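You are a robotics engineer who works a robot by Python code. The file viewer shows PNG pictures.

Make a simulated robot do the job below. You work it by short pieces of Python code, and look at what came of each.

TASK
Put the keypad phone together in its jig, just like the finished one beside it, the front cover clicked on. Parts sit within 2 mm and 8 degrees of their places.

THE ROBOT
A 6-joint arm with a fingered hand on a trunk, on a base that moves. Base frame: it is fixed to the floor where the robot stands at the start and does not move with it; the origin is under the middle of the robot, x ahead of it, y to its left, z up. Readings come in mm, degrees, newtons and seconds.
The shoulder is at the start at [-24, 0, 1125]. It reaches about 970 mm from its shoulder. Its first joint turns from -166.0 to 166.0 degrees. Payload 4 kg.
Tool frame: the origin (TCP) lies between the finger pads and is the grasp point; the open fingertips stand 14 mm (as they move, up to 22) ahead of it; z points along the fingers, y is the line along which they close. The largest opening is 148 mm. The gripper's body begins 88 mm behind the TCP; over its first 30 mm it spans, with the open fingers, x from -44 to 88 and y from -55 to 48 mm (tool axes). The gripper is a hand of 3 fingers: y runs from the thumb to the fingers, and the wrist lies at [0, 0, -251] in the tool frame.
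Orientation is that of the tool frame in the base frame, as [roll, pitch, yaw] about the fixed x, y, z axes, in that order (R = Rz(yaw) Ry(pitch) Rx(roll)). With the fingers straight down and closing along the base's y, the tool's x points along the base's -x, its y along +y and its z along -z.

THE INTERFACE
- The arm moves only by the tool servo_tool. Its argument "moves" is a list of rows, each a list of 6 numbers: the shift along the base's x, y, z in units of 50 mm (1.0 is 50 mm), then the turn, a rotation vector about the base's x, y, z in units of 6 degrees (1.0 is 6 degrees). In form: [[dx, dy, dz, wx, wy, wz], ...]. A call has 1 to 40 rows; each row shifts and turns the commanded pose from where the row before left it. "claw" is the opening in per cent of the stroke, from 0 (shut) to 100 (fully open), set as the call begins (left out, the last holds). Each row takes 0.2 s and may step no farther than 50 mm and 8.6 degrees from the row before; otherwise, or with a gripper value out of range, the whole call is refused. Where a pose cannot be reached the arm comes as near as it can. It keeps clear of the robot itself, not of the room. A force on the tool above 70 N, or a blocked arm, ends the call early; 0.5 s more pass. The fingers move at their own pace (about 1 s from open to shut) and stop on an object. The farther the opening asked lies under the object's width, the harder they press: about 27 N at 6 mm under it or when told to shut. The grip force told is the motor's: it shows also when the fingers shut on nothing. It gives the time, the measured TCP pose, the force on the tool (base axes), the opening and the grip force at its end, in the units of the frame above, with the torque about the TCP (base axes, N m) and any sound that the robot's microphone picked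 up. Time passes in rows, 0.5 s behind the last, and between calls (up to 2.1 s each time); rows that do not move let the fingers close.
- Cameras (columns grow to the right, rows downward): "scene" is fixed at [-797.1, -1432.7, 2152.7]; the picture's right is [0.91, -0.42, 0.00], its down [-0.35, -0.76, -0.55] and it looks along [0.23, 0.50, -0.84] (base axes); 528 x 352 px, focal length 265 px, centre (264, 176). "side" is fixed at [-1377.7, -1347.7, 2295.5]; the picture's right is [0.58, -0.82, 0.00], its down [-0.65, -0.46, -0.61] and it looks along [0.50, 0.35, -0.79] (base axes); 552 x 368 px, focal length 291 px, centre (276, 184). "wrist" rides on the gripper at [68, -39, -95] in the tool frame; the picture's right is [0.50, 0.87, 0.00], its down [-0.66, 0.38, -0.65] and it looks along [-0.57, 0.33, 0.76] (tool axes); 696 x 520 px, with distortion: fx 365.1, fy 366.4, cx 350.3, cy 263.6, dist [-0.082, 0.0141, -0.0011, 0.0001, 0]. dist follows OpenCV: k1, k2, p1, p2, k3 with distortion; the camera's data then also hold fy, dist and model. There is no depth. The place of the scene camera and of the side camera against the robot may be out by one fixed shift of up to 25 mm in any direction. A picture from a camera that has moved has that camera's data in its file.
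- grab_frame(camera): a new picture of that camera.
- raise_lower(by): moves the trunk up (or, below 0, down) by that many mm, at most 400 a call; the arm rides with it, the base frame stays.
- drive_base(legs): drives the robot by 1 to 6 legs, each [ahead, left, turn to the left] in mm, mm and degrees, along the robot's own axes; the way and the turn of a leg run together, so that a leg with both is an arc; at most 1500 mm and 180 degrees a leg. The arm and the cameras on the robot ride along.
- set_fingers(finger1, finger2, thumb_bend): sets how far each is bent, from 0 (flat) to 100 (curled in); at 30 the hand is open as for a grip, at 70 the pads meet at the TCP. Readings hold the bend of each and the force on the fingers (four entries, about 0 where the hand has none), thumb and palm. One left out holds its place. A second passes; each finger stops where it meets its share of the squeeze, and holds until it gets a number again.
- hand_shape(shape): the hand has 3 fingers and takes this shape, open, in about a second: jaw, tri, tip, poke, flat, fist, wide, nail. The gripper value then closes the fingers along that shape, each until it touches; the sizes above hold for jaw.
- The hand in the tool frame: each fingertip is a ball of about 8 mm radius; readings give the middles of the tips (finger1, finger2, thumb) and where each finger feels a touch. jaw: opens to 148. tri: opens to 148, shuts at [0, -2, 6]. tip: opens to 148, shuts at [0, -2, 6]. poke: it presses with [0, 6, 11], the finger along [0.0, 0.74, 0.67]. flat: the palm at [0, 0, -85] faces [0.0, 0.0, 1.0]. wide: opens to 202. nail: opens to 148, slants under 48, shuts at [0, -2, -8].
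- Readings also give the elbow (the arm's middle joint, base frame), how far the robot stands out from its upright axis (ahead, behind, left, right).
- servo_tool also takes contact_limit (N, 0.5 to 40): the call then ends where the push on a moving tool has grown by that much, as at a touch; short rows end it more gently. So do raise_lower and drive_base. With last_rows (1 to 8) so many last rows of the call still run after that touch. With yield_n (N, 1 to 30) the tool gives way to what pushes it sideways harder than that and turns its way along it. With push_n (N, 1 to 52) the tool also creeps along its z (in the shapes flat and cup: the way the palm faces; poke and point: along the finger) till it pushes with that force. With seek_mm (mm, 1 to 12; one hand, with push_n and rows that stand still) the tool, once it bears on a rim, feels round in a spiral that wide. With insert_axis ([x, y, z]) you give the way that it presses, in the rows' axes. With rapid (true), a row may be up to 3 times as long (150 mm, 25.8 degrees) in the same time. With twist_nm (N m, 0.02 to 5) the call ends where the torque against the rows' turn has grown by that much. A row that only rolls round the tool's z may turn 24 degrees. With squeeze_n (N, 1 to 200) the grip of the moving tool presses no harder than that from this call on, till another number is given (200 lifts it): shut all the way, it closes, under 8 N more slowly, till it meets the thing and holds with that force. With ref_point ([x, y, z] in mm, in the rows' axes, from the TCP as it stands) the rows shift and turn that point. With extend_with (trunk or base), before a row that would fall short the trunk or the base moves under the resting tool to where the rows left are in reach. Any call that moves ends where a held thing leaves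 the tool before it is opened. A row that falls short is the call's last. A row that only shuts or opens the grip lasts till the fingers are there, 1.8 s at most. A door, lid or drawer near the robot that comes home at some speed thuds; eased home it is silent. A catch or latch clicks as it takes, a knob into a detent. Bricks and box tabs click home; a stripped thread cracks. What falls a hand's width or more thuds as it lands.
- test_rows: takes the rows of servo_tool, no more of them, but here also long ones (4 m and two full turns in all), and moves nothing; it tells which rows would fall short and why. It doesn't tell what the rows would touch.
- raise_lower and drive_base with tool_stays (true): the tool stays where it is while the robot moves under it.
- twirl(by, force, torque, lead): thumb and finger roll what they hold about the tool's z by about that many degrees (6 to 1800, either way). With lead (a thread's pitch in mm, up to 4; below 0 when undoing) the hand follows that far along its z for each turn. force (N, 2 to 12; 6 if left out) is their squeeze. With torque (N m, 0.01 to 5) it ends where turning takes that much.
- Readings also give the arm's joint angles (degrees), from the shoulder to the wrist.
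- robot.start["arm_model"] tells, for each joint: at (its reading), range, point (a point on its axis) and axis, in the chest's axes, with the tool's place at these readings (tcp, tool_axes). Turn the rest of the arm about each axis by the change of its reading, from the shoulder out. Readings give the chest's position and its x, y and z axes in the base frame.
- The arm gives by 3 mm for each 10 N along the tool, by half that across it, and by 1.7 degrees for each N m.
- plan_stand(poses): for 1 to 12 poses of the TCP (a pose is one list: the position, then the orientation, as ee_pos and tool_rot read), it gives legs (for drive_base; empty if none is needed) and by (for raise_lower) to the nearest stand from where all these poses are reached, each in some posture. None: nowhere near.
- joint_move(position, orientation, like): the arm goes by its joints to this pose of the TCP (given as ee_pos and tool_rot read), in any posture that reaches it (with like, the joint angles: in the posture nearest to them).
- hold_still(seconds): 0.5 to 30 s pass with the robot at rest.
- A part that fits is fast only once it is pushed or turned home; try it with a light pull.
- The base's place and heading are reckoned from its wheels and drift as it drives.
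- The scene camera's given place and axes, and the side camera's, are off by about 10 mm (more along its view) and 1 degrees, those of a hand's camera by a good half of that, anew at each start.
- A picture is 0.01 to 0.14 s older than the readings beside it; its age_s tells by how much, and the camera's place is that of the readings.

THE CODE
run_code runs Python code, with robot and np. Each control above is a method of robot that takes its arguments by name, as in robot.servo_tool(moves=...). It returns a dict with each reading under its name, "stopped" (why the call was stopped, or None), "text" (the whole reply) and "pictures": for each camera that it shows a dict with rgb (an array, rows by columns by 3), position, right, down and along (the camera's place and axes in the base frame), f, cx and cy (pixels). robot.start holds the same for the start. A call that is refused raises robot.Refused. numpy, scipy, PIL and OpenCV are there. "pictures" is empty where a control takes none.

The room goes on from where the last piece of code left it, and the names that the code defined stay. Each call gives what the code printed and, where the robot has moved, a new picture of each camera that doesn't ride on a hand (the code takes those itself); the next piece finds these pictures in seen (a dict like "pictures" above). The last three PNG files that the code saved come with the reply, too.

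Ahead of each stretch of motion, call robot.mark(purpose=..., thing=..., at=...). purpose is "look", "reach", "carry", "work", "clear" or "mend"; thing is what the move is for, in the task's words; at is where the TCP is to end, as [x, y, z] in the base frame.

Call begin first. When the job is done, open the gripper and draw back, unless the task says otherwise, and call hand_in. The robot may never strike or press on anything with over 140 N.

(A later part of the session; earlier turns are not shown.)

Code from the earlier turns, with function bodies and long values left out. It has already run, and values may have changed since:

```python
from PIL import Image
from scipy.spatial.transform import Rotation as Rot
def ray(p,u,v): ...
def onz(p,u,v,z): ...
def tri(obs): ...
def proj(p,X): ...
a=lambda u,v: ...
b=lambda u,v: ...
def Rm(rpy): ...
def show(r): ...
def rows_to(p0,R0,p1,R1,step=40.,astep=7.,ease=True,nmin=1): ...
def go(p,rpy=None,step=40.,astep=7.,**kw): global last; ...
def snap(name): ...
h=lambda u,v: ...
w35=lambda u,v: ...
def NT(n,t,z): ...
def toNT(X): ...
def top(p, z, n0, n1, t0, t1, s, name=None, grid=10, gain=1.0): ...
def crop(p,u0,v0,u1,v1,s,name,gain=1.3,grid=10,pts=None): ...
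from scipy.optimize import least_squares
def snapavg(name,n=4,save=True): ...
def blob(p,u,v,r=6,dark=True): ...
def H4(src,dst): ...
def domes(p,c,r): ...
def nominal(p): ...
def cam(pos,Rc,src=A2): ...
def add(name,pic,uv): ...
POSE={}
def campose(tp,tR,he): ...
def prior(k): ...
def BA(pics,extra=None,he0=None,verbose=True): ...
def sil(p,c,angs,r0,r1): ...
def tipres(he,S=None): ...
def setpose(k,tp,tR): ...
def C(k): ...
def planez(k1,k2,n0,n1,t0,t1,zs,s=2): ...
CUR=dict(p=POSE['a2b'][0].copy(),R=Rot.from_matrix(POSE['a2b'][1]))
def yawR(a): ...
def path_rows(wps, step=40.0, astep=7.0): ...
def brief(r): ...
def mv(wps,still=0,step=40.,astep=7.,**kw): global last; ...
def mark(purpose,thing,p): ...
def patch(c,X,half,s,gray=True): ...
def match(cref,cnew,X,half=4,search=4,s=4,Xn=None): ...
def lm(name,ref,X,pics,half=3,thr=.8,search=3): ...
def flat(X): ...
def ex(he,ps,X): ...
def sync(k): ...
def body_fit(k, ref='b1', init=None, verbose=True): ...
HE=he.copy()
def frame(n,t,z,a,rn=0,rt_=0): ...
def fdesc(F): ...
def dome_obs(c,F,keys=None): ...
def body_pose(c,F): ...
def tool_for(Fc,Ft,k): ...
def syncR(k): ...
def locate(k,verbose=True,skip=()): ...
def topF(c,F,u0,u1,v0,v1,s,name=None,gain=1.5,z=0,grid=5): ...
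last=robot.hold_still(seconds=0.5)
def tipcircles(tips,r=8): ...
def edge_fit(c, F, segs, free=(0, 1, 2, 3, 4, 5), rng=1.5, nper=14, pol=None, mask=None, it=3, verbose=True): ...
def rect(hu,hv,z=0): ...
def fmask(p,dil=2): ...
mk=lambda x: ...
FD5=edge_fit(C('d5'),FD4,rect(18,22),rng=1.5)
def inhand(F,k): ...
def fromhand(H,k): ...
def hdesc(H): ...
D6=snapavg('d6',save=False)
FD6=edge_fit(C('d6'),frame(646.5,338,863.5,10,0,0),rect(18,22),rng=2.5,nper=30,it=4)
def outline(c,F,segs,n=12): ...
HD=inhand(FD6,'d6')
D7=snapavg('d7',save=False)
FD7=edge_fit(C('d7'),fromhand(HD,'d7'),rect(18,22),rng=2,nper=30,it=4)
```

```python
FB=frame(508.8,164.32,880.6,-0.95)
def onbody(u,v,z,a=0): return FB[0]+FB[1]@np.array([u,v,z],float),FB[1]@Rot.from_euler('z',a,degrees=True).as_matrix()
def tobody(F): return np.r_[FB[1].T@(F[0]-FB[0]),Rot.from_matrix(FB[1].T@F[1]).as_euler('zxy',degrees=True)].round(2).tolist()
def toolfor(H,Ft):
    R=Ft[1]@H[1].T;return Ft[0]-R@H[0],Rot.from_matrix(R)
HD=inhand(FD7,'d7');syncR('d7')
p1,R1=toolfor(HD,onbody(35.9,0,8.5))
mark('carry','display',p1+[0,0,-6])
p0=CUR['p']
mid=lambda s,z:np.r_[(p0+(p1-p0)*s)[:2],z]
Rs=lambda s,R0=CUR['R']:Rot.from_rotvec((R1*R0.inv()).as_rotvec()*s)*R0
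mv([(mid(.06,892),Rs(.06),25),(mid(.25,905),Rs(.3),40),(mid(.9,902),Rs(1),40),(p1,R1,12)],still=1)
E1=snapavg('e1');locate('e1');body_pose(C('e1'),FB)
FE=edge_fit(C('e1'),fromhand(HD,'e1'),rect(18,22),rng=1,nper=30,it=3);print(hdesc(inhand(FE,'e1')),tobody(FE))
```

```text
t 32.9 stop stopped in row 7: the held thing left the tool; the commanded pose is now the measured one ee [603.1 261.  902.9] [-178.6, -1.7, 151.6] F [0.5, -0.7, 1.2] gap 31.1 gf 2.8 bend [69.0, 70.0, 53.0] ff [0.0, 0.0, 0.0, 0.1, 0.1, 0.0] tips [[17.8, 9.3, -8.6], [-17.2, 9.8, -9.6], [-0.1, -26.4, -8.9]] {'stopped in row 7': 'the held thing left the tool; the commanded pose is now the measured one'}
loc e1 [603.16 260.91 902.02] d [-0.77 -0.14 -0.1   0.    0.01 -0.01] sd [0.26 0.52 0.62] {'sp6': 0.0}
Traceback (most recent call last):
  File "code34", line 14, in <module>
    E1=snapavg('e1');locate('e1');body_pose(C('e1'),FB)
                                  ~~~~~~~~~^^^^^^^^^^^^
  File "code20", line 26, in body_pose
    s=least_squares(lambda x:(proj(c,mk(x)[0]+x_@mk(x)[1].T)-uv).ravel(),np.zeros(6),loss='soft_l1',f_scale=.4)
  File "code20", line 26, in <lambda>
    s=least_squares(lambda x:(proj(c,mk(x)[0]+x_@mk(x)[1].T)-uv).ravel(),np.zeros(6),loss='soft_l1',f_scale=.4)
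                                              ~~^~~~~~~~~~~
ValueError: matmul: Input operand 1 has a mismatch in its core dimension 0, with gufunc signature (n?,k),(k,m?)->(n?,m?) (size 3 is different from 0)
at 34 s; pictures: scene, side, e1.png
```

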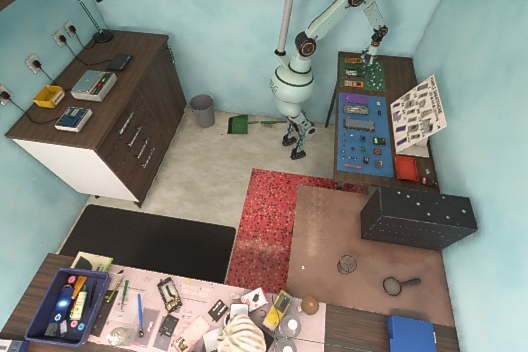

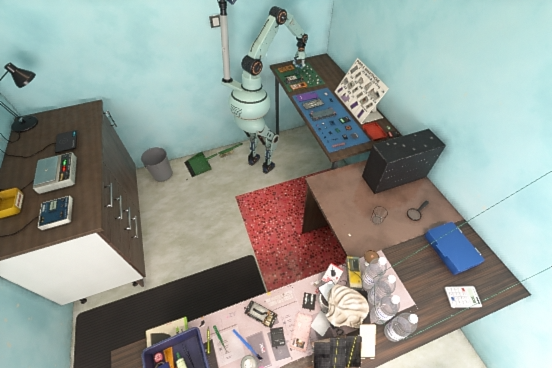

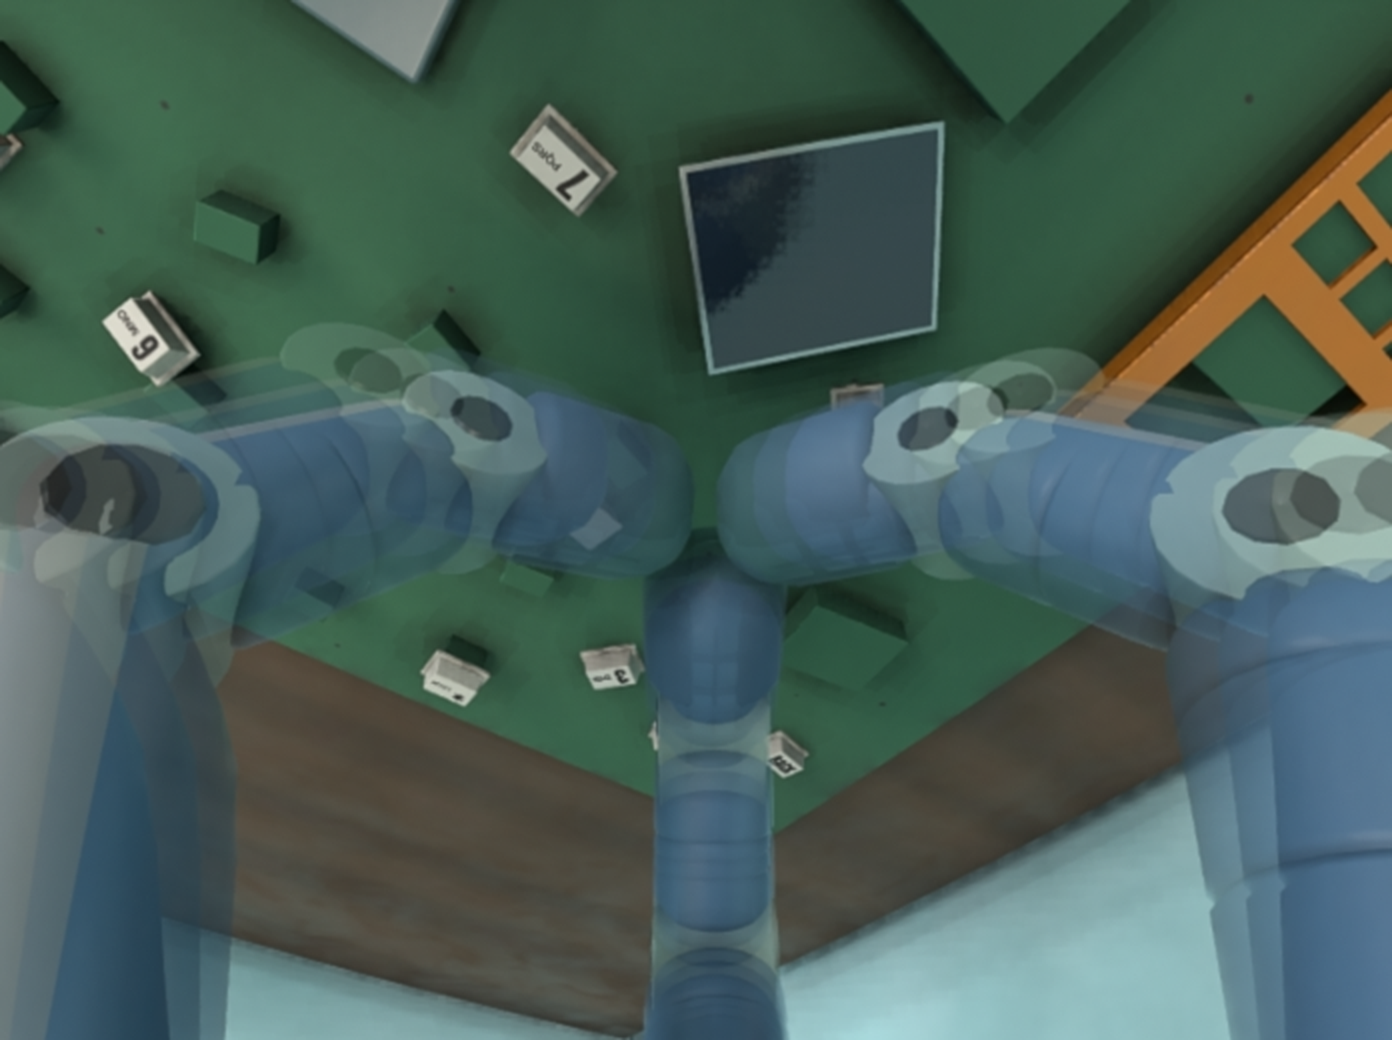

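```python
E1=snapavg('e1');locate('e1')
cs=np.array([[18,22,0],[18,-22,0],[-18,-22,0],[-18,22,0]],float)
px=np.array([h(937,329),h(709,375),h(680,166),h(945,121)])
mk=lambda x:frame(*x)
s=least_squares(lambda x:(proj(C('e1'),mk(x)[0]+cs@mk(x)[1].T)-px).ravel(),[585,262,860,-40,0,0]);print(s.x,s.fun)
FD=edge_fit(C('e1'),mk(s.x),rect(18,22),rng=1.)
print(toNT(FD[0]+cs@FD[1].T))
_=top(C('e1'),856,530,660,190,340,7,'t1.png',grid=10,gain=1.6)
s=seen['scene']['rgb'];Image.fromarray(s[45:100,335:395]).resize((960,880),Image.LANCZOS).save('s0.png')
```

```text
loc e1 [603.17 260.92 902.03] d [-0.72 -0.14 -0.08  0.    0.01 -0.01] sd [0.26 0.52 0.62] {'sp6': 0.0}
[575.4 263.9 858.4  43.5  -6.8  -8. ] [-0.3  0.2  0.3 -0.1 -0.2 -0.   0.1 -0.1]
edges 56 med 0.1 [575.42, 263.56, 858.92, 43.48, -6.92, -7.85]
[[573.8 291.7 855.2]
 [603.3 260.  863.2]
 [577.  235.4 862.6]
 [547.5 267.1 854.6]]
at 34 s; pictures: e1.png, t1.png, s0.png
```

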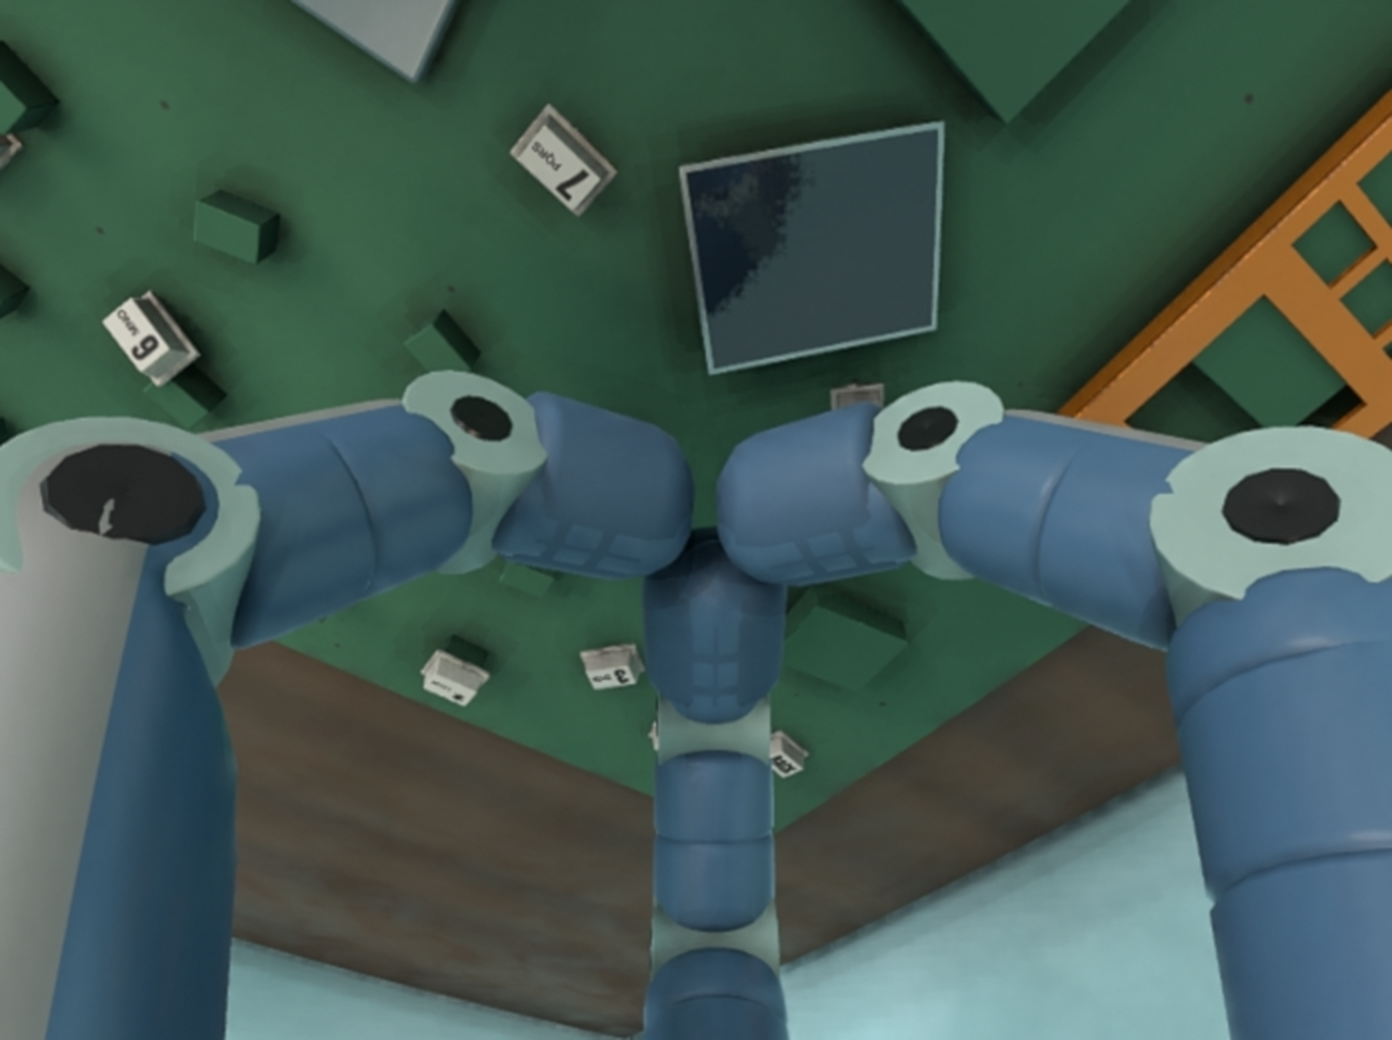

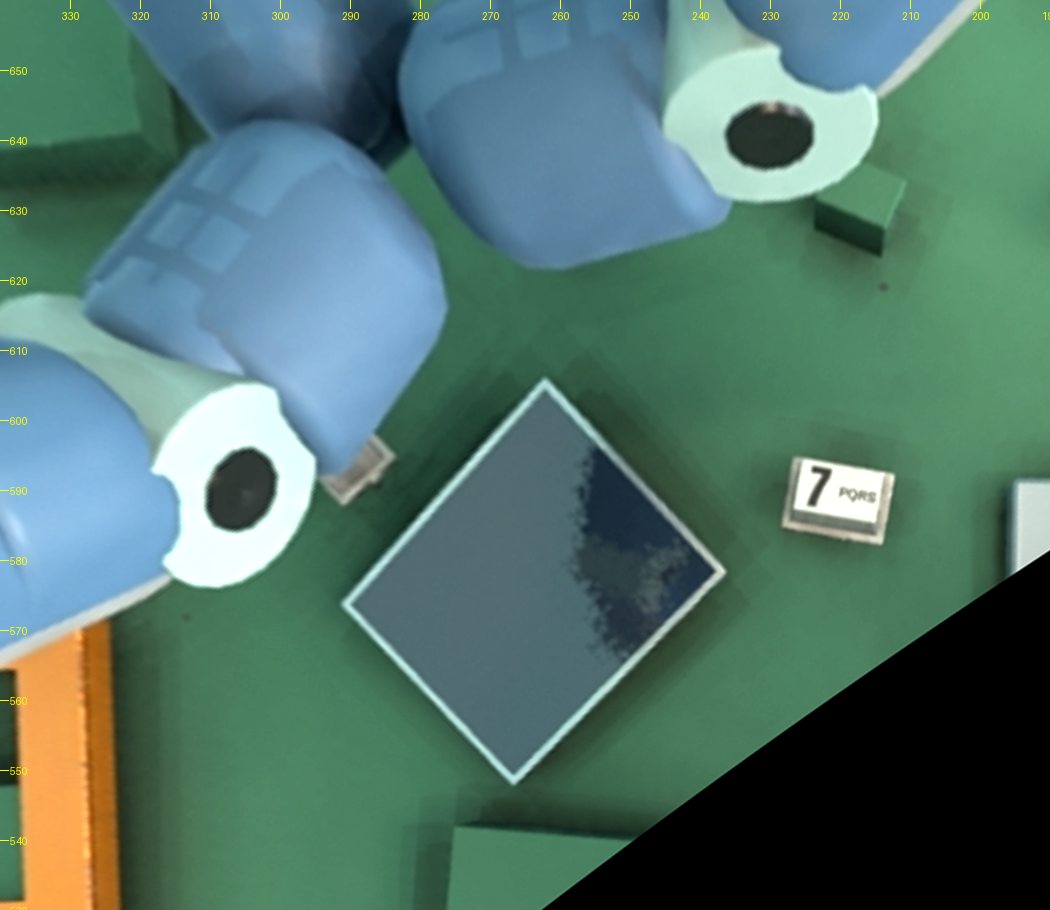

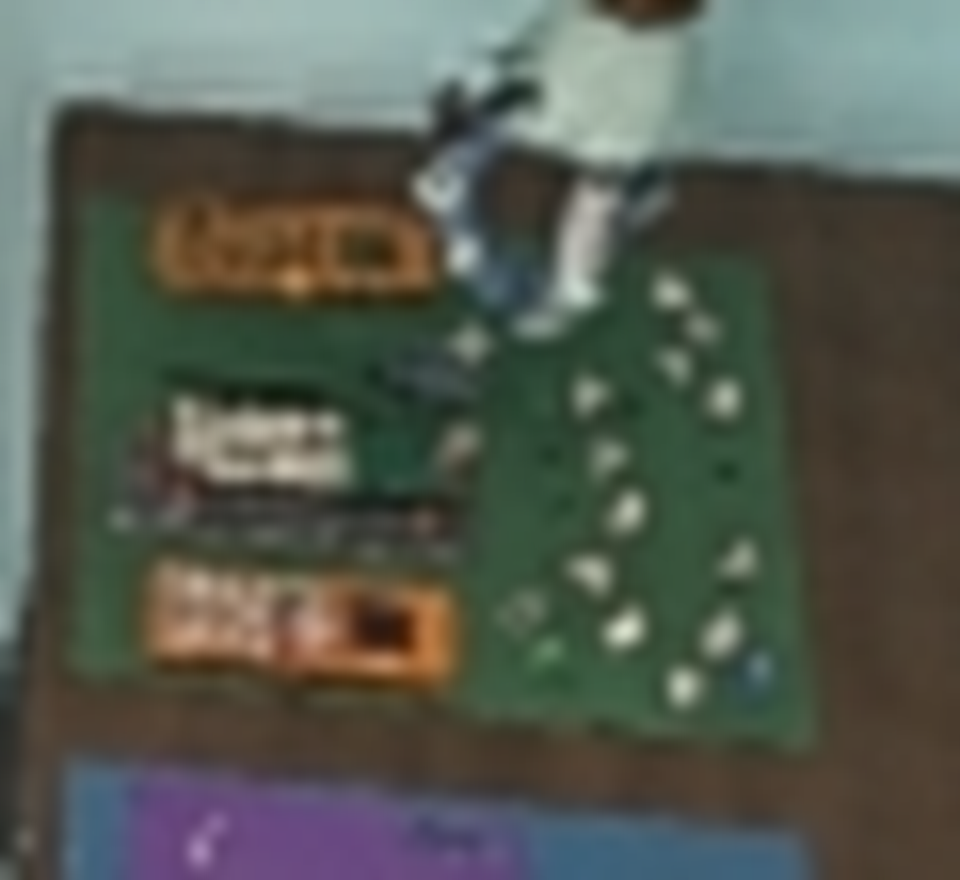

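```python
ct=campose(np.zeros(3),np.eye(3),HE);print(ct['position'])
def onx(u,v,x):
    o,d=ray(ct,u,v);return o+d*(x-o[0])/d[0]
for nm,uv,tip in (('jaw r57',(109.5,154),(-57,5.9)),('jaw r46',(151,173),(-46.4,6)),('nail r34',(141.5,165.5),(-34,-5.9)),('nail r30',(155.5,171.5),(-30.7,-8.4)),('nail shut',(240,208.5),(-9,-8))):
    for w_ in (8,10):
        J=onx(*uv,w_);d=J[1:]-np.array(tip);print(nm,w_,J,'len',np.linalg.norm(d).round(1),'slant',np.degrees(np.arctan2(-d[0],-d[1])).round(1))
print(onx(61,247,11))
last=robot.hold_still(seconds=.5);brief(last)
crop(E1,240,170,480,380,6,'c1.png',gain=1.8,pts=tipcircles(last['fingertips']))
```

```text
[ 54.5 -34.8 -80.3]
jaw r57 8 [  8.  -59.9 -16.6] len 22.7 slant 7.2
jaw r57 10 [ 10.  -58.8 -19.3] len 25.3 slant 4.0
jaw r46 8 [  8.  -51.9 -16.7] len 23.4 slant 13.5
jaw r46 10 [ 10.  -51.1 -19.5] len 25.9 slant 10.5
nail r34 8 [  8.  -54.1 -15.8] len 22.4 slant 63.9
nail r34 10 [ 10.  -53.3 -18.5] len 23.1 slant 56.8
nail r30 8 [  8.  -51.4 -15.7] len 21.9 slant 70.6
nail r30 10 [ 10.  -50.7 -18.5] len 22.4 slant 63.3
nail shut 8 [  8.  -33.9 -15.4] len 25.9 slant 73.5
nail shut 10 [ 10.  -33.9 -18.1] len 26.9 slant 67.8
[ 11.  -53.3 -44.1]
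t 34.6 stop None ee [602.8 260.7 903.1] [-178.6, -1.7, 151.6] F [0.6, -0.2, -0.4] gap 0.2 gf 2.8 bend [74.0, 74.0, 64.0] ff [0.1, 0.1, 0.0, 0.1, 0.0, 0.0] tips [[7.5, 3.9, -6.0], [-5.7, 3.8, -4.8], [0.0, -7.1, -7.0]] {'mean force': [0.03, -0.24, 0.04]}
at 35 s; pictures: scene, side, c1.png
```

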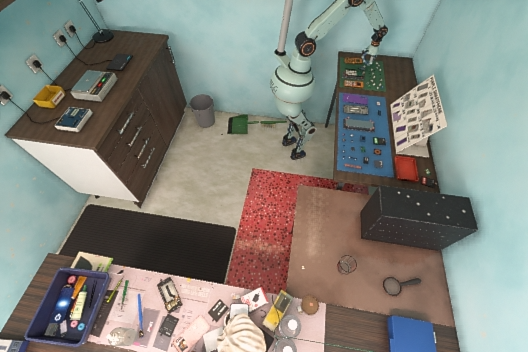

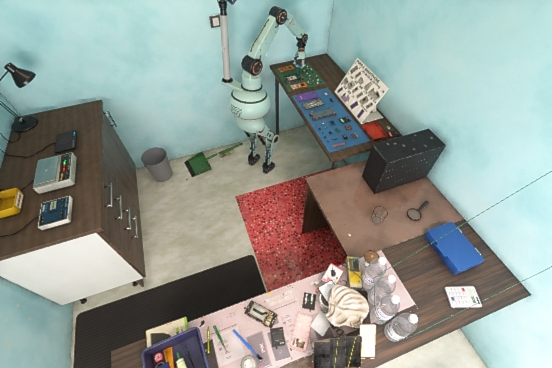

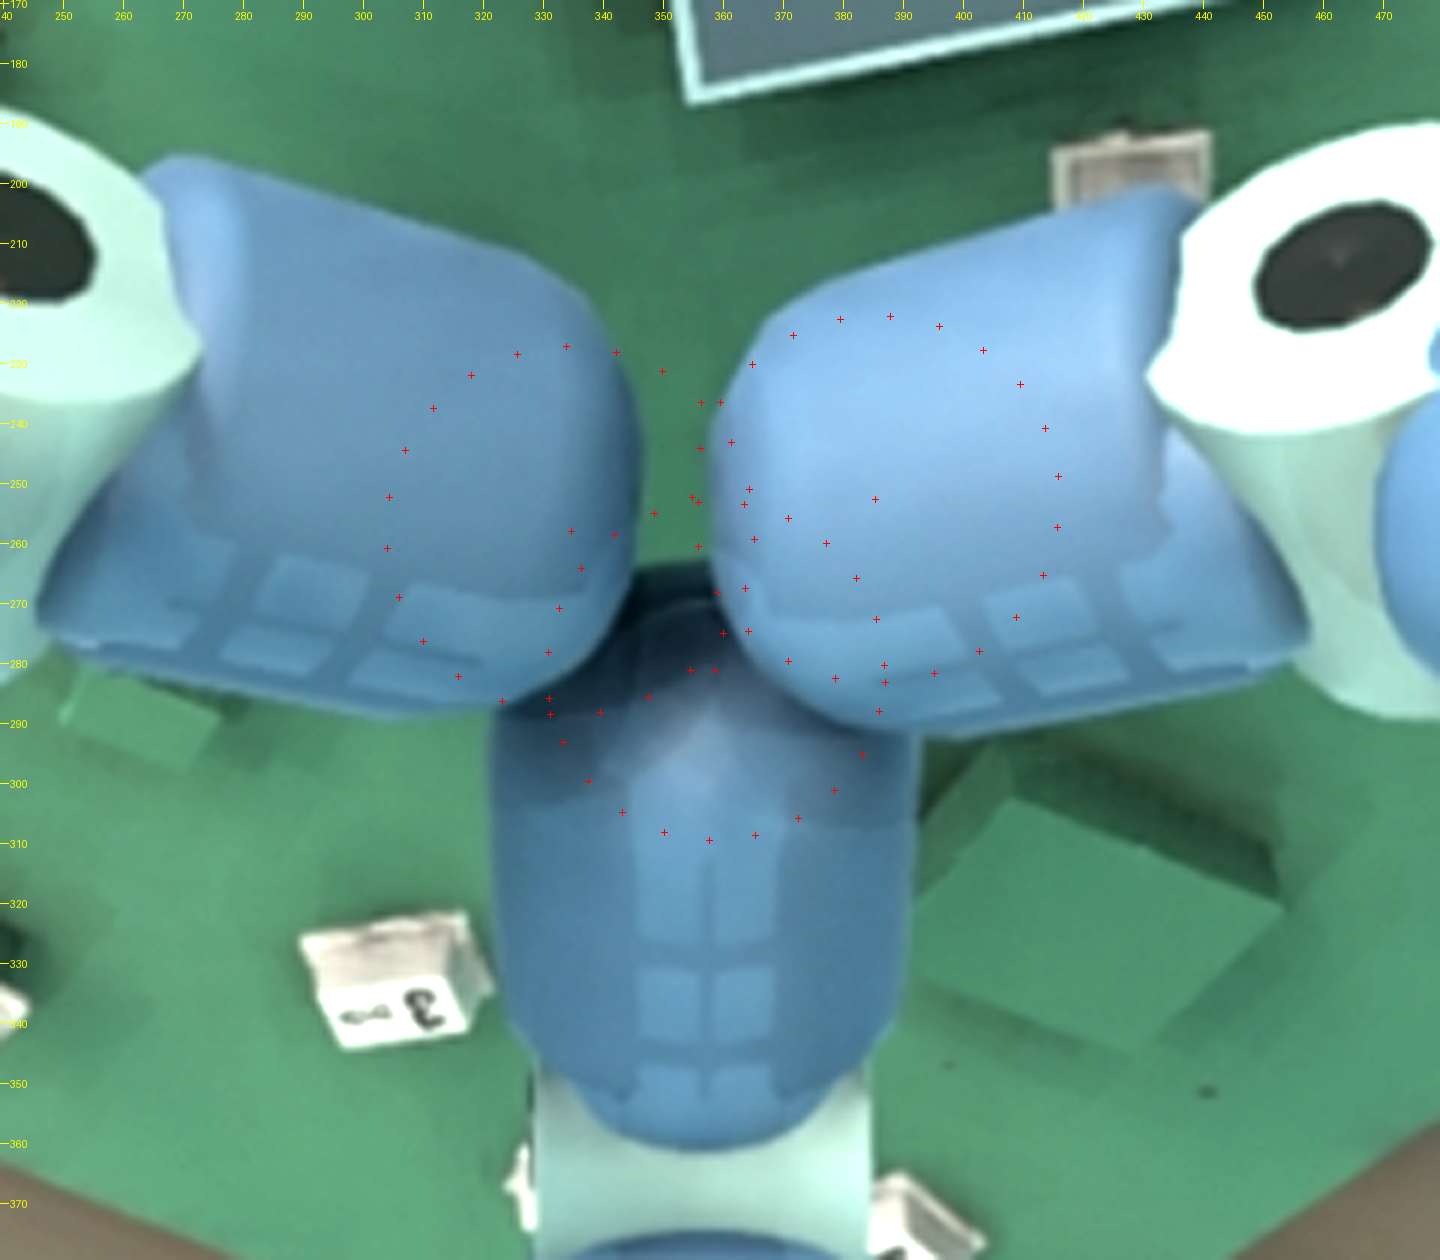

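```python
syncR('e1')
g=NT(584.6,245.9,867)
mark('mend','display',g)
last=robot.set_fingers(finger1=58,finger2=54.3,thumb_bend=67);brief(last)
mv([(NT(584.6,245.9,890),yawR(34.5)),(NT(584.6,245.9,880),yawR(34.5),10)],still=1)
E2=snapavg('e2');locate('e2')
FD=edge_fit(C('e2'),FD,rect(18,22),rng=2.,nper=30)
crop(E2,150,100,560,400,3.4,'c1.png',gain=1.6,grid=20,pts=tipcircles(last['fingertips'])+outline(C('e2'),FD,rect(18,22)))
def tipsW(k,tips=None):
    tp,tR=POSE[k];return tp+np.array(last['fingertips'] if tips is None else tips)@tR.T
print(toNT(tipsW('e2')));Fh=frame(*fdesc(FD)[:4]);print((tipsW('e2')-Fh[0])@Fh[1])
```

```text
t 35.9 stop None ee [602.8 260.7 903.1] [-178.6, -1.7, 151.6] F [0.4, -0.6, 0.9] gap 4.6 gf 0.1 bend [68.0, 69.0, 67.0] ff [0.0, 0.0, 0.0, 0.0, 0.0, 0.0] tips [[13.7, 8.0, -0.3], [-13.5, 8.6, -0.4], [0.7, -5.9, -3.1]] {'mean force': [0.14, 0.18, 0.07]}
t 38.0 stop None ee [584.8 244.8 881.2] [179.9, 0.0, -178.5] F [-0.4, -0.2, -0.1] gap 22.0 gf 0.0 bend [58.0, 56.0, 67.0] ff [0.1, 0.0, 0.0, 0.0, 0.1, 0.1] tips [[26.1, 15.2, 5.7], [-29.9, 17.2, 5.4], [-0.1, -10.9, 5.6]] {}
loc e2 [584.9  245.22 882.  ] d [-0.7   0.38  0.69  0.01 -0.01 -0.  ] sd [0.27 0.34 0.29] {'matFL': 0.1, 'covslot': 0.1}
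edges 71 med 0.09 [575.12, 263.4, 859.37, 43.64, -6.61, -7.78]
[[554.8 242.9 876.3]
 [599.7 276.4 876.6]
 [591.2 236.3 876.4]]
[[-28.9  -0.8  16.9]
 [ 26.8  -7.6  17.2]
 [ -7.1 -30.7  17. ]]
at 38 s; pictures: scene, side, e2.png, c1.png
```

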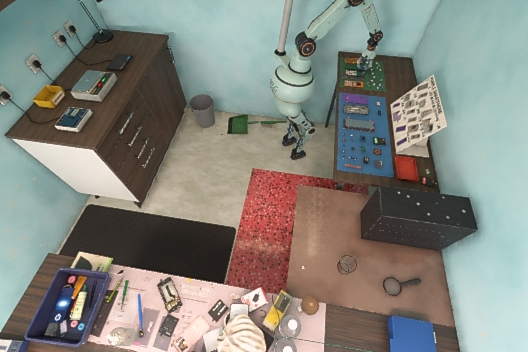

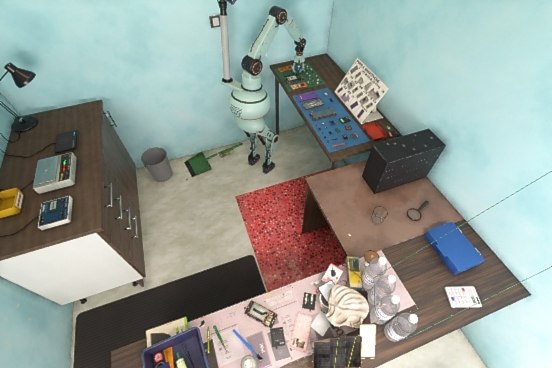

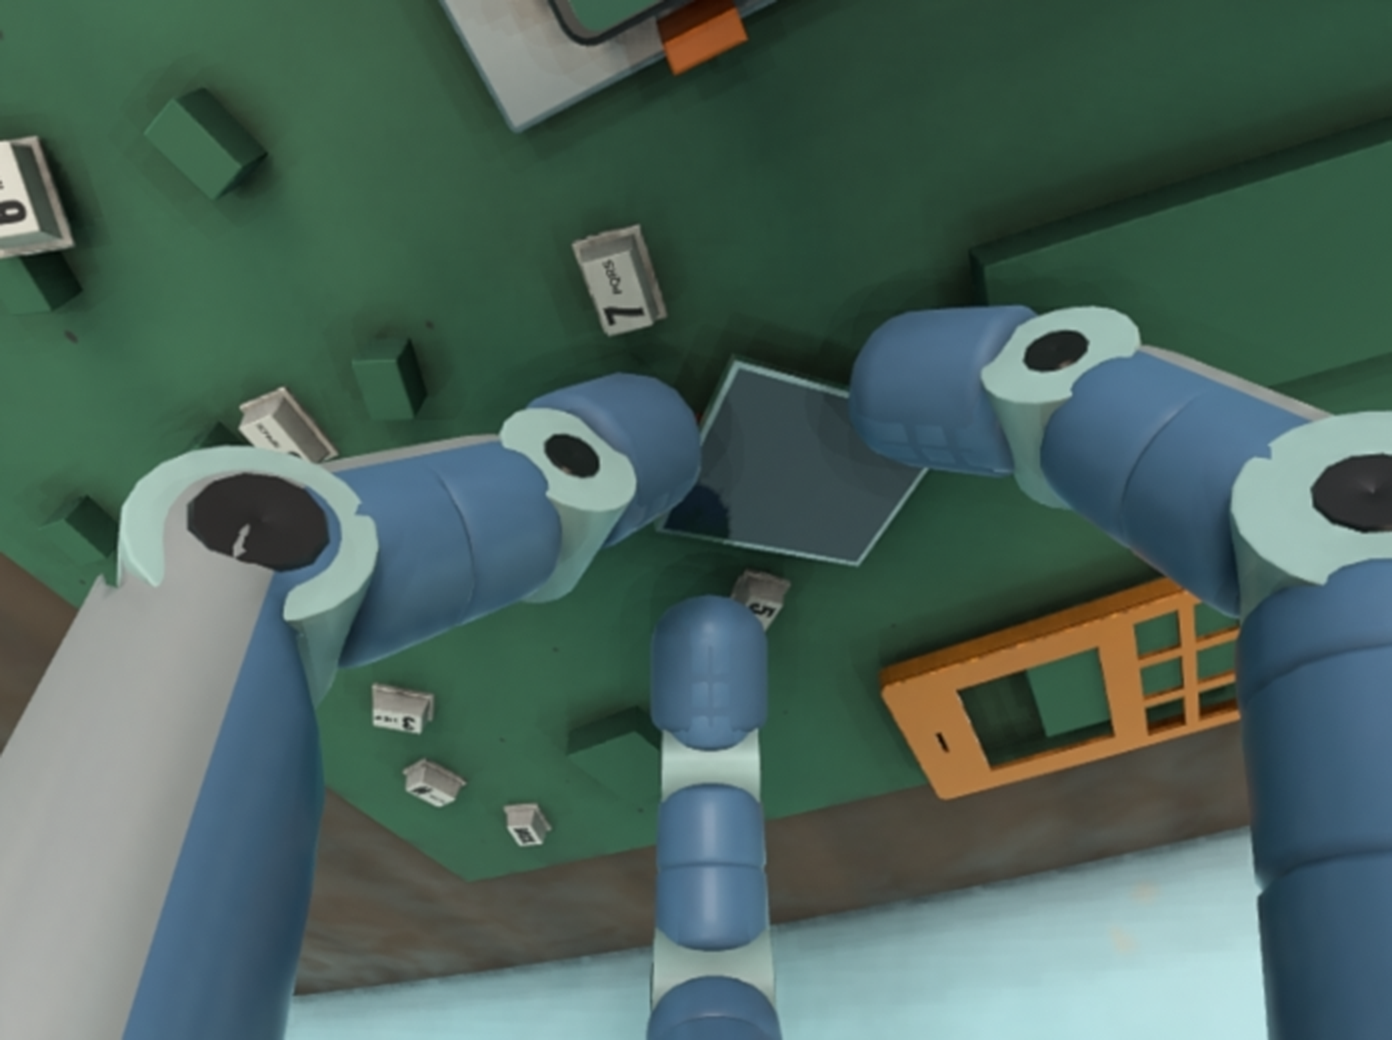

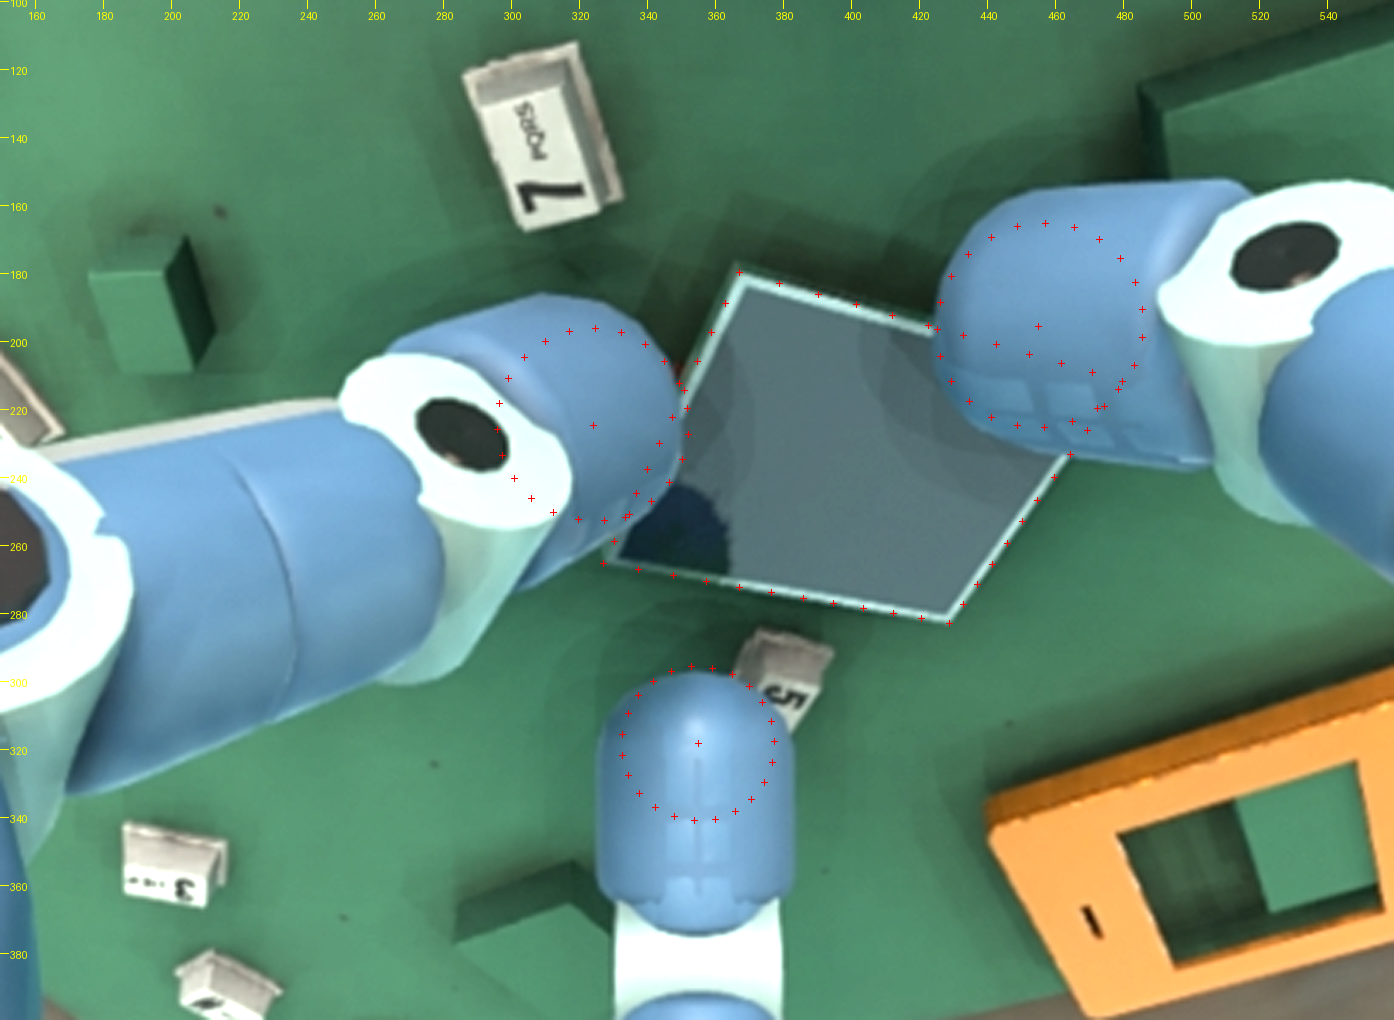

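```python
syncR('e2')
uh,vh=Fh[1][:,0],Fh[1][:,1]
b0=CUR['p']+uh*1.0
pA=np.r_[(b0-vh*1.0)[:2],871];pB=np.r_[(b0+vh*.3)[:2],866.8]
mv([(pA,yawR(34.5),4),(pB,yawR(34.5),1.5)],contact_limit=2)
E3=snapavg('e3',save=False);locate('e3')
FD3=edge_fit(C('e3'),FD,rect(18,22),rng=2.,nper=30);print((tipsW('e3')-Fh[0])@Fh[1],toNT(tipsW('e3')))
crop(E3,150,100,560,400,3.4,'c1.png',gain=1.6,grid=20,pts=tipcircles(last['fingertips'])+outline(C('e3'),FD3,rect(18,22)))
```

```text
t 40.0 stop stopped in row 8: the force on the tool changed by as much as was asked; the commanded pose now lies on the row's line, as far along as the tool got ee [583.7 246.1 868.9] [179.9, 0.0, -178.5] F [0.5, -0.2, -0.6] gap 25.3 gf 0.0 bend [57.0, 54.0, 67.0] ff [0.1, 0.0, 0.0, 0.1, 0.0, 0.1] tips [[27.7, 16.5, 5.7], [-32.9, 18.7, 6.2], [0.4, -12.3, 6.1]] {'stopped in row 8': "the force on the tool changed by as much as was asked; the commanded pose now lies on the row's line, as far along as the tool got"}
loc e3 [584.81 245.77 867.77] d [-0.32 -0.85 -0.03 -0.02 -0.05 -0.  ] sd [0.26 0.34 0.27] {'matFL': 0.2, 'covslot': 0.1}
edges 120 med 0.12 [575.19, 263.18, 859.4, 43.48, -6.59, -7.72]
[[-29.9   1.2   2.7]
 [ 30.3  -6.1   2.2]
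 [ -7.5 -31.5   2.3]] [[552.6 243.6 862.1]
 [601.3 279.9 861.6]
 [591.5 235.4 861.7]]
at 40 s; pictures: scene, side, c1.png
```

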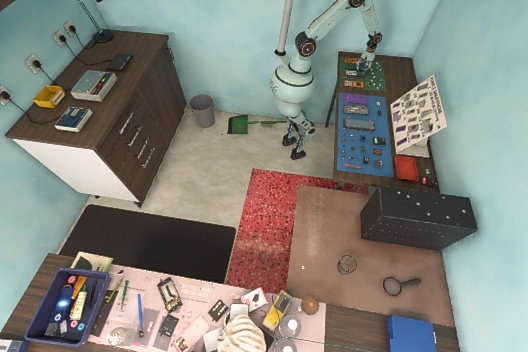

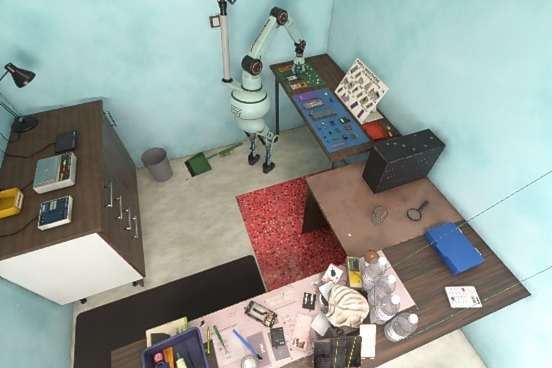

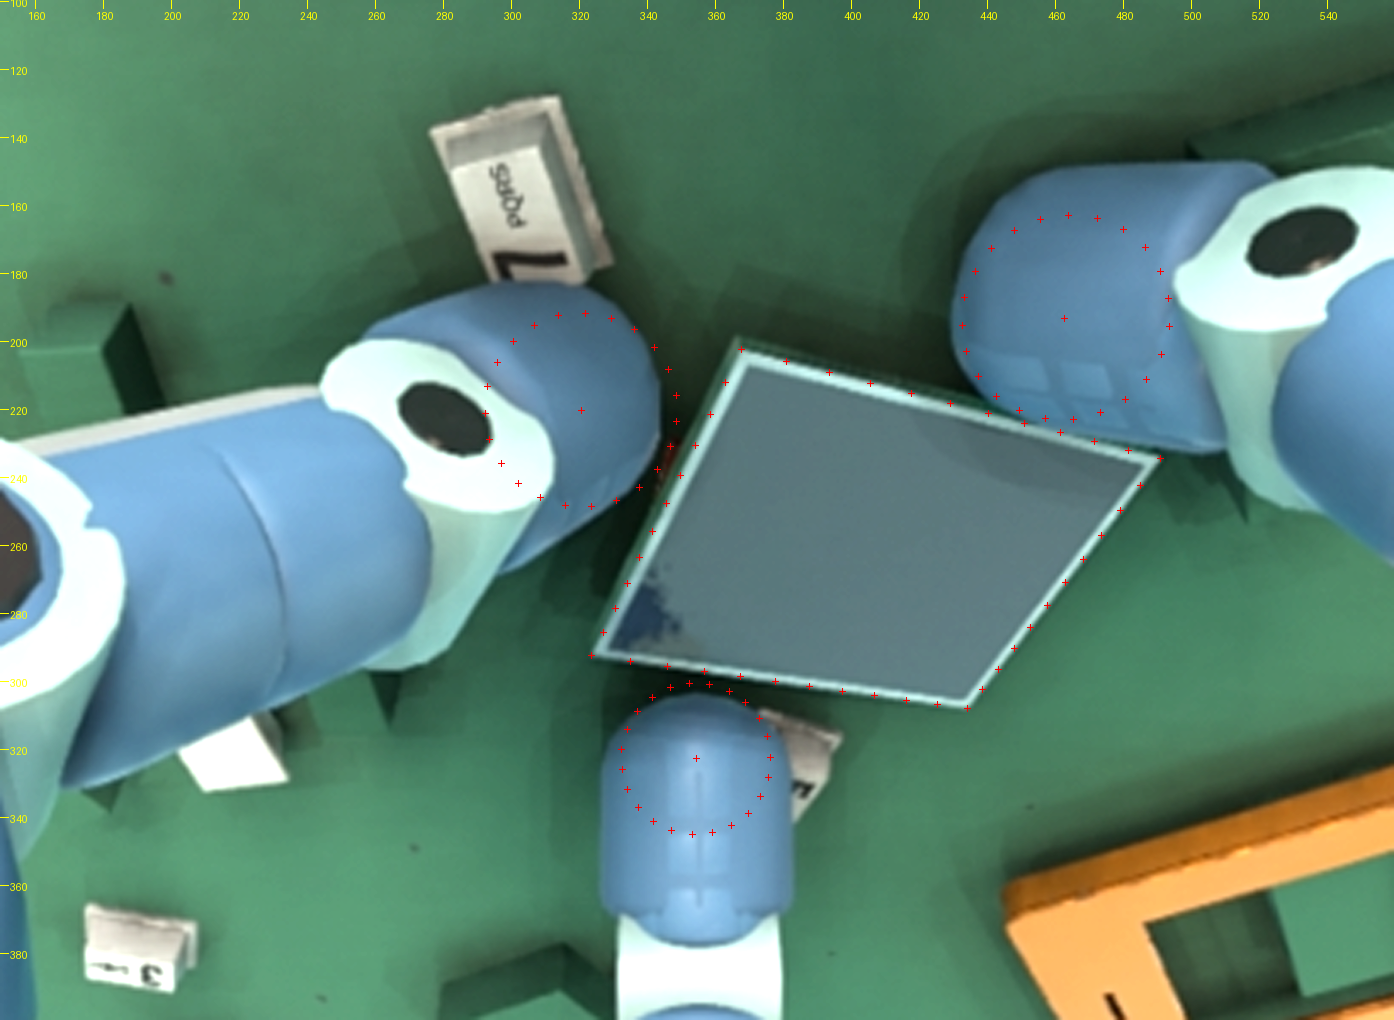

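```python
syncR('e3')
mv([(CUR['p']+vh*.8+[0,0,-.7],CUR['R'])])
last=robot.set_fingers(finger1=68,finger2=66,thumb_bend=74);brief(last)
last=robot.hold_still(seconds=1.5);brief(last)
E4=snapavg('e4',save=False);locate('e4')
FD4=edge_fit(C('e4'),FD,rect(18,22),rng=2.,nper=30);print((tipsW('e4')-FD4[0])@FD4[1],hdesc(inhand(FD4,'e4')))
crop(E4,150,100,560,400,3.4,'c1.png',gain=1.6,grid=20,pts=tipcircles(last['fingertips'])+outline(C('e4'),FD4,rect(18,22)))
```

```text
t 40.7 stop None ee [583.9 246.1 868.8] [179.9, 0.0, -178.5] F [-0.6, 0.3, 2.0] gap 25.3 gf 0.5 bend [57.0, 54.0, 67.0] ff [1.3, 0.9, 0.1, 0.0, 0.4, 0.1] tips [[27.7, 16.5, 5.7], [-32.9, 18.7, 6.2], [0.4, -12.3, 6.1]] {'touch': [[27.0, 15.0, 14.8], [-33.3, 19.0, 15.2], [0.0, -15.3, 14.5]]}
t 42.0 stop None ee [583.2 245.9 869.3] [179.8, -0.1, -178.5] F [-0.9, 0.2, 3.2] gap 18.5 gf 1.0 bend [57.0, 54.0, 72.0] ff [3.0, 0.1, 0.1, 0.0, 0.0, 0.0] tips [[27.1, 15.8, 6.5], [-32.3, 18.2, 6.3], [-0.1, -3.8, 3.1]] {'mean force': [-0.31, 0.03, 2.95], 'touch': [[27.3, 14.5, 15.7], None, None]}
t 43.6 stop None ee [583.2 245.9 869.3] [179.8, -0.1, -178.5] F [0.6, 0.4, 2.8] gap 17.5 gf 0.8 bend [57.0, 54.0, 74.0] ff [2.9, 0.1, 0.0, 0.0, 0.1, 0.0] tips [[27.1, 15.8, 6.5], [-32.3, 18.2, 6.3], [0.8, -1.7, 3.5]] {'mean force': [-0.58, 0.12, 2.91], 'touch': [[26.9, 14.7, 15.8], None, None]}
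loc e4 [584.23 245.53 868.2 ] d [-0.43 -0.84  0.01 -0.02 -0.05 -0.01] sd [0.27 0.34 0.27] {'matFL': 0.2, 'covslot': 0.1}
edges 46 med 0.12 [564.55, 248.93, 884.81, 42.29, -18.22, 7.29]
[[ -5.    7.3 -24.9]
 [ 51.5  -0.7  -7.9]
 [ 16.8 -14.7 -18.2]] [14.3, 14.01, -16.55, 7.24, -11.01, 16.24]
at 44 s; pictures: scene, side, c1.png
```

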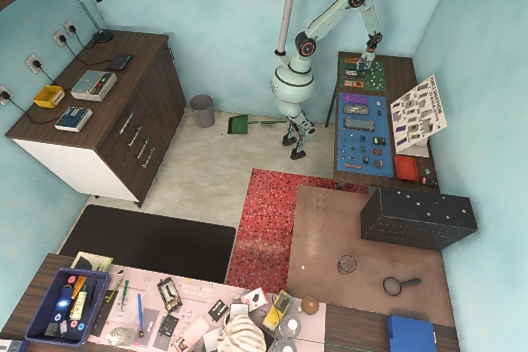

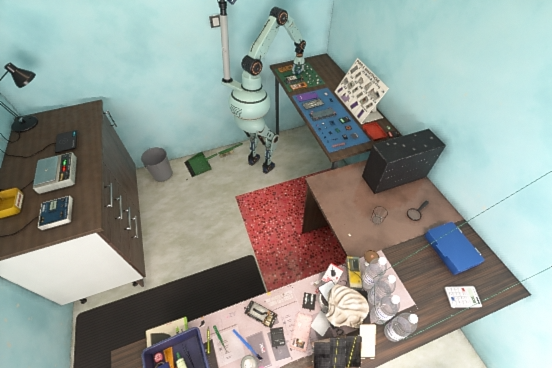

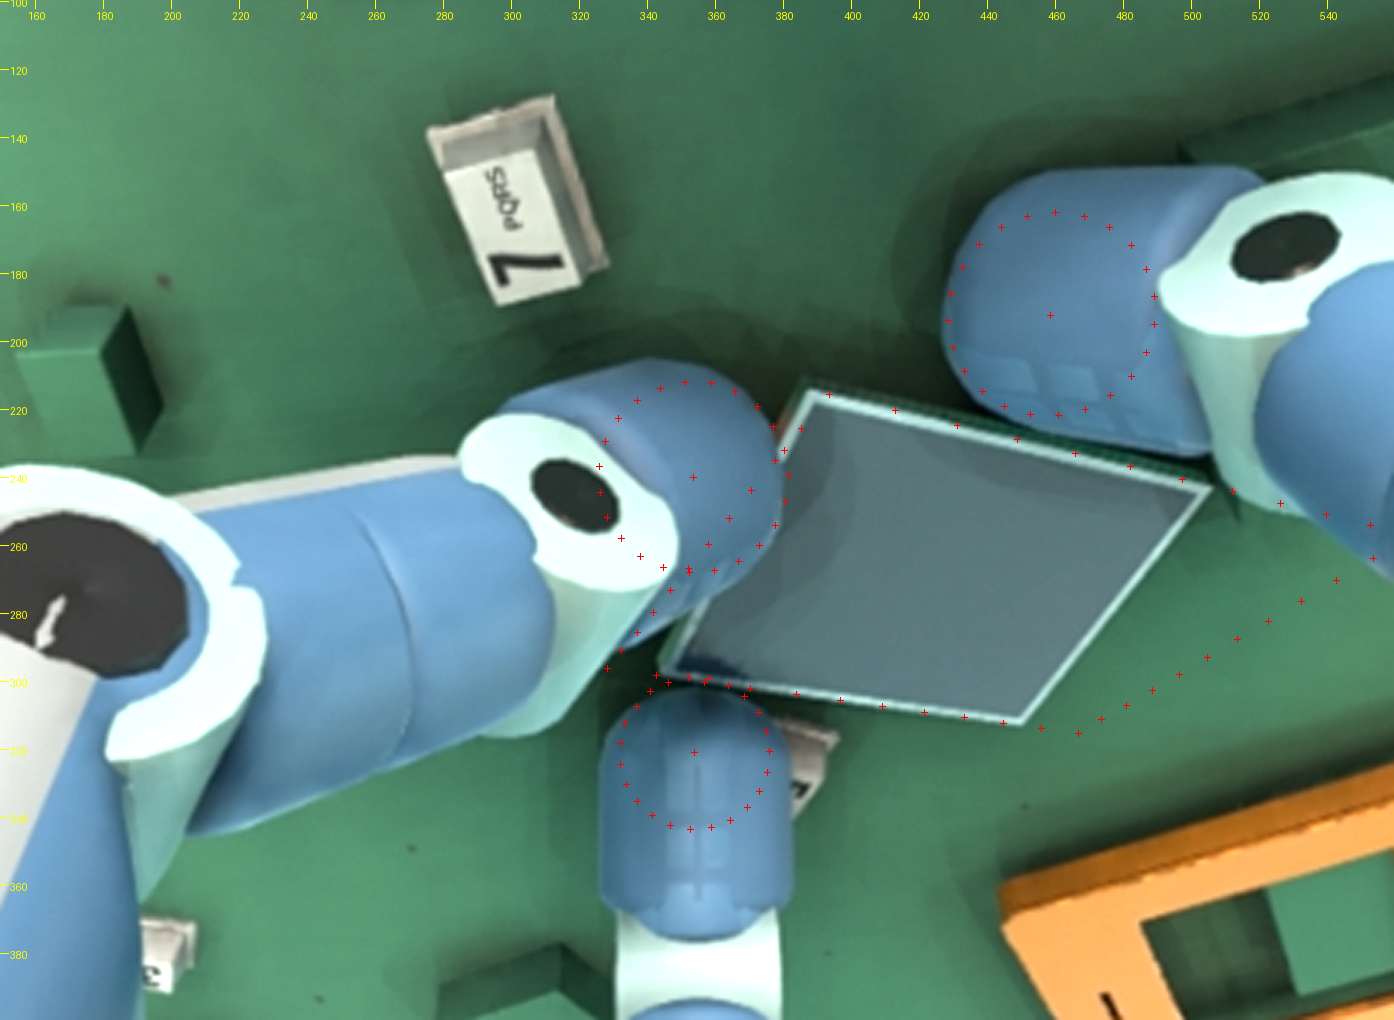

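```python
def corner_fit(c,cs,px,x0):
    s=least_squares(lambda x:(proj(c,frame(*x)[0]+np.array(cs,float)@frame(*x)[1].T)-np.array(px)).ravel(),x0);return frame(*s.x)
q=lambda x,y:(150+x/3.4-.5,100+y/3.4-.5)
F_=corner_fit(C('e4'),[[18,22,0],[18,-22,0],[-18,-22,0],[-18,22,0]],[q(1023,725),q(663,675),q(807,389),q(1214,487)],[572,268,859,43,-6,-7])
FD4=edge_fit(C('e4'),F_,rect(18,22),rng=1.,nper=30);print((tipsW('e4')-FD4[0])@FD4[1],hdesc(inhand(FD4,'e4')),toNT(tipsW('e4')))
print(toNT(FD4[0]+cs@FD4[1].T))
```

```text
edges 99 med 0.15 [570.57, 269.46, 858.73, 44.79, -6.11, -6.12]
[[-31.   -6.8   2.1]
 [ 27.9 -14.5   0.9]
 [ -8.1 -28.8   1.7]] [-2.37, 27.44, 9.52, 9.98, -8.62, -1.69] [[552.9 243.1 861.8]
 [600.5 278.9 861.9]
 [584.5 243.7 864.7]]
[[568.2 297.6 855.4]
 [598.7 266.5 862.1]
 [573.  241.3 862. ]
 [542.5 272.4 855.4]]
at 44 s; pictures: none, as the robot has not moved
```

```python
mv([(CUR['p']+vh*1.0+[0,0,1.9],CUR['R'])])
last=robot.set_fingers(finger1=68,finger2=66);brief(last)
last=robot.hold_still(seconds=1.0);brief(last)
E5=snapavg('e5',save=False);locate('e5')
FD5=edge_fit(C('e5'),FD4,rect(18,22),rng=2.,nper=30);print((tipsW('e5')-FD5[0])@FD5[1],hdesc(inhand(FD5,'e5')))
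crop(E5,150,100,560,400,3.4,'c1.png',gain=1.6,grid=20,pts=tipcircles(last['fingertips'])+outline(C('e5'),FD5,rect(18,22)))
```

```text
t 44.0 stop None ee [584.4 246.3 869.5] [179.9, -0.1, -178.5] F [-0.3, 0.0, -0.2] gap 17.4 gf 0.1 bend [57.0, 54.0, 74.0] ff [0.0, 0.0, 0.1, 0.0, 0.0, 0.1] tips [[27.1, 15.8, 6.5], [-32.3, 18.2, 6.3], [0.8, -1.7, 3.5]] {}
t 45.3 stop None ee [583.7 247.7 868.8] [179.9, -0.1, -178.5] F [-0.6, 0.4, 1.8] gap 15.7 gf 0.8 bend [58.0, 55.0, 75.0] ff [1.1, 0.0, 0.0, 0.1, 0.0, 0.0] tips [[26.7, 15.0, 8.4], [-30.3, 17.1, 7.0], [-0.4, 0.3, 1.2]] {'mean force': [-0.3, 0.03, 1.15], 'touch': [[24.8, 15.3, 16.8], None, None]}
t 46.3 stop None ee [583.7 247.6 868.7] [179.9, -0.1, -178.5] F [0.0, 0.5, 0.6] gap 15.1 gf 0.6 bend [58.0, 57.0, 74.0] ff [1.0, 0.1, 0.0, 0.0, 0.0, 0.1] tips [[24.9, 13.7, 8.0], [-27.8, 15.7, 7.7], [0.1, 0.1, -0.3]] {'mean force': [-0.22, 0.08, 1.09], 'touch': [[24.0, 16.2, 16.7], None, None]}
loc e5 [583.87 247.8  869.45] d [-0.91  0.18  0.56  0.01 -0.01 -0.01] sd [0.27 0.33 0.27] {'matFL': 0.1, 'covslot': 0.1}
edges 74 med 0.14 [569.46, 270.63, 858.21, 42.71, -6.2, -5.94]
[[-27.6 -10.    1.9]
 [ 24.9 -15.1   1.2]
 [ -4.8 -27.9   7.5]] [-1.13, 26.97, 11.26, 7.86, -8.52, -1.39]
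at 46 s; pictures: scene, side, c1.png
```

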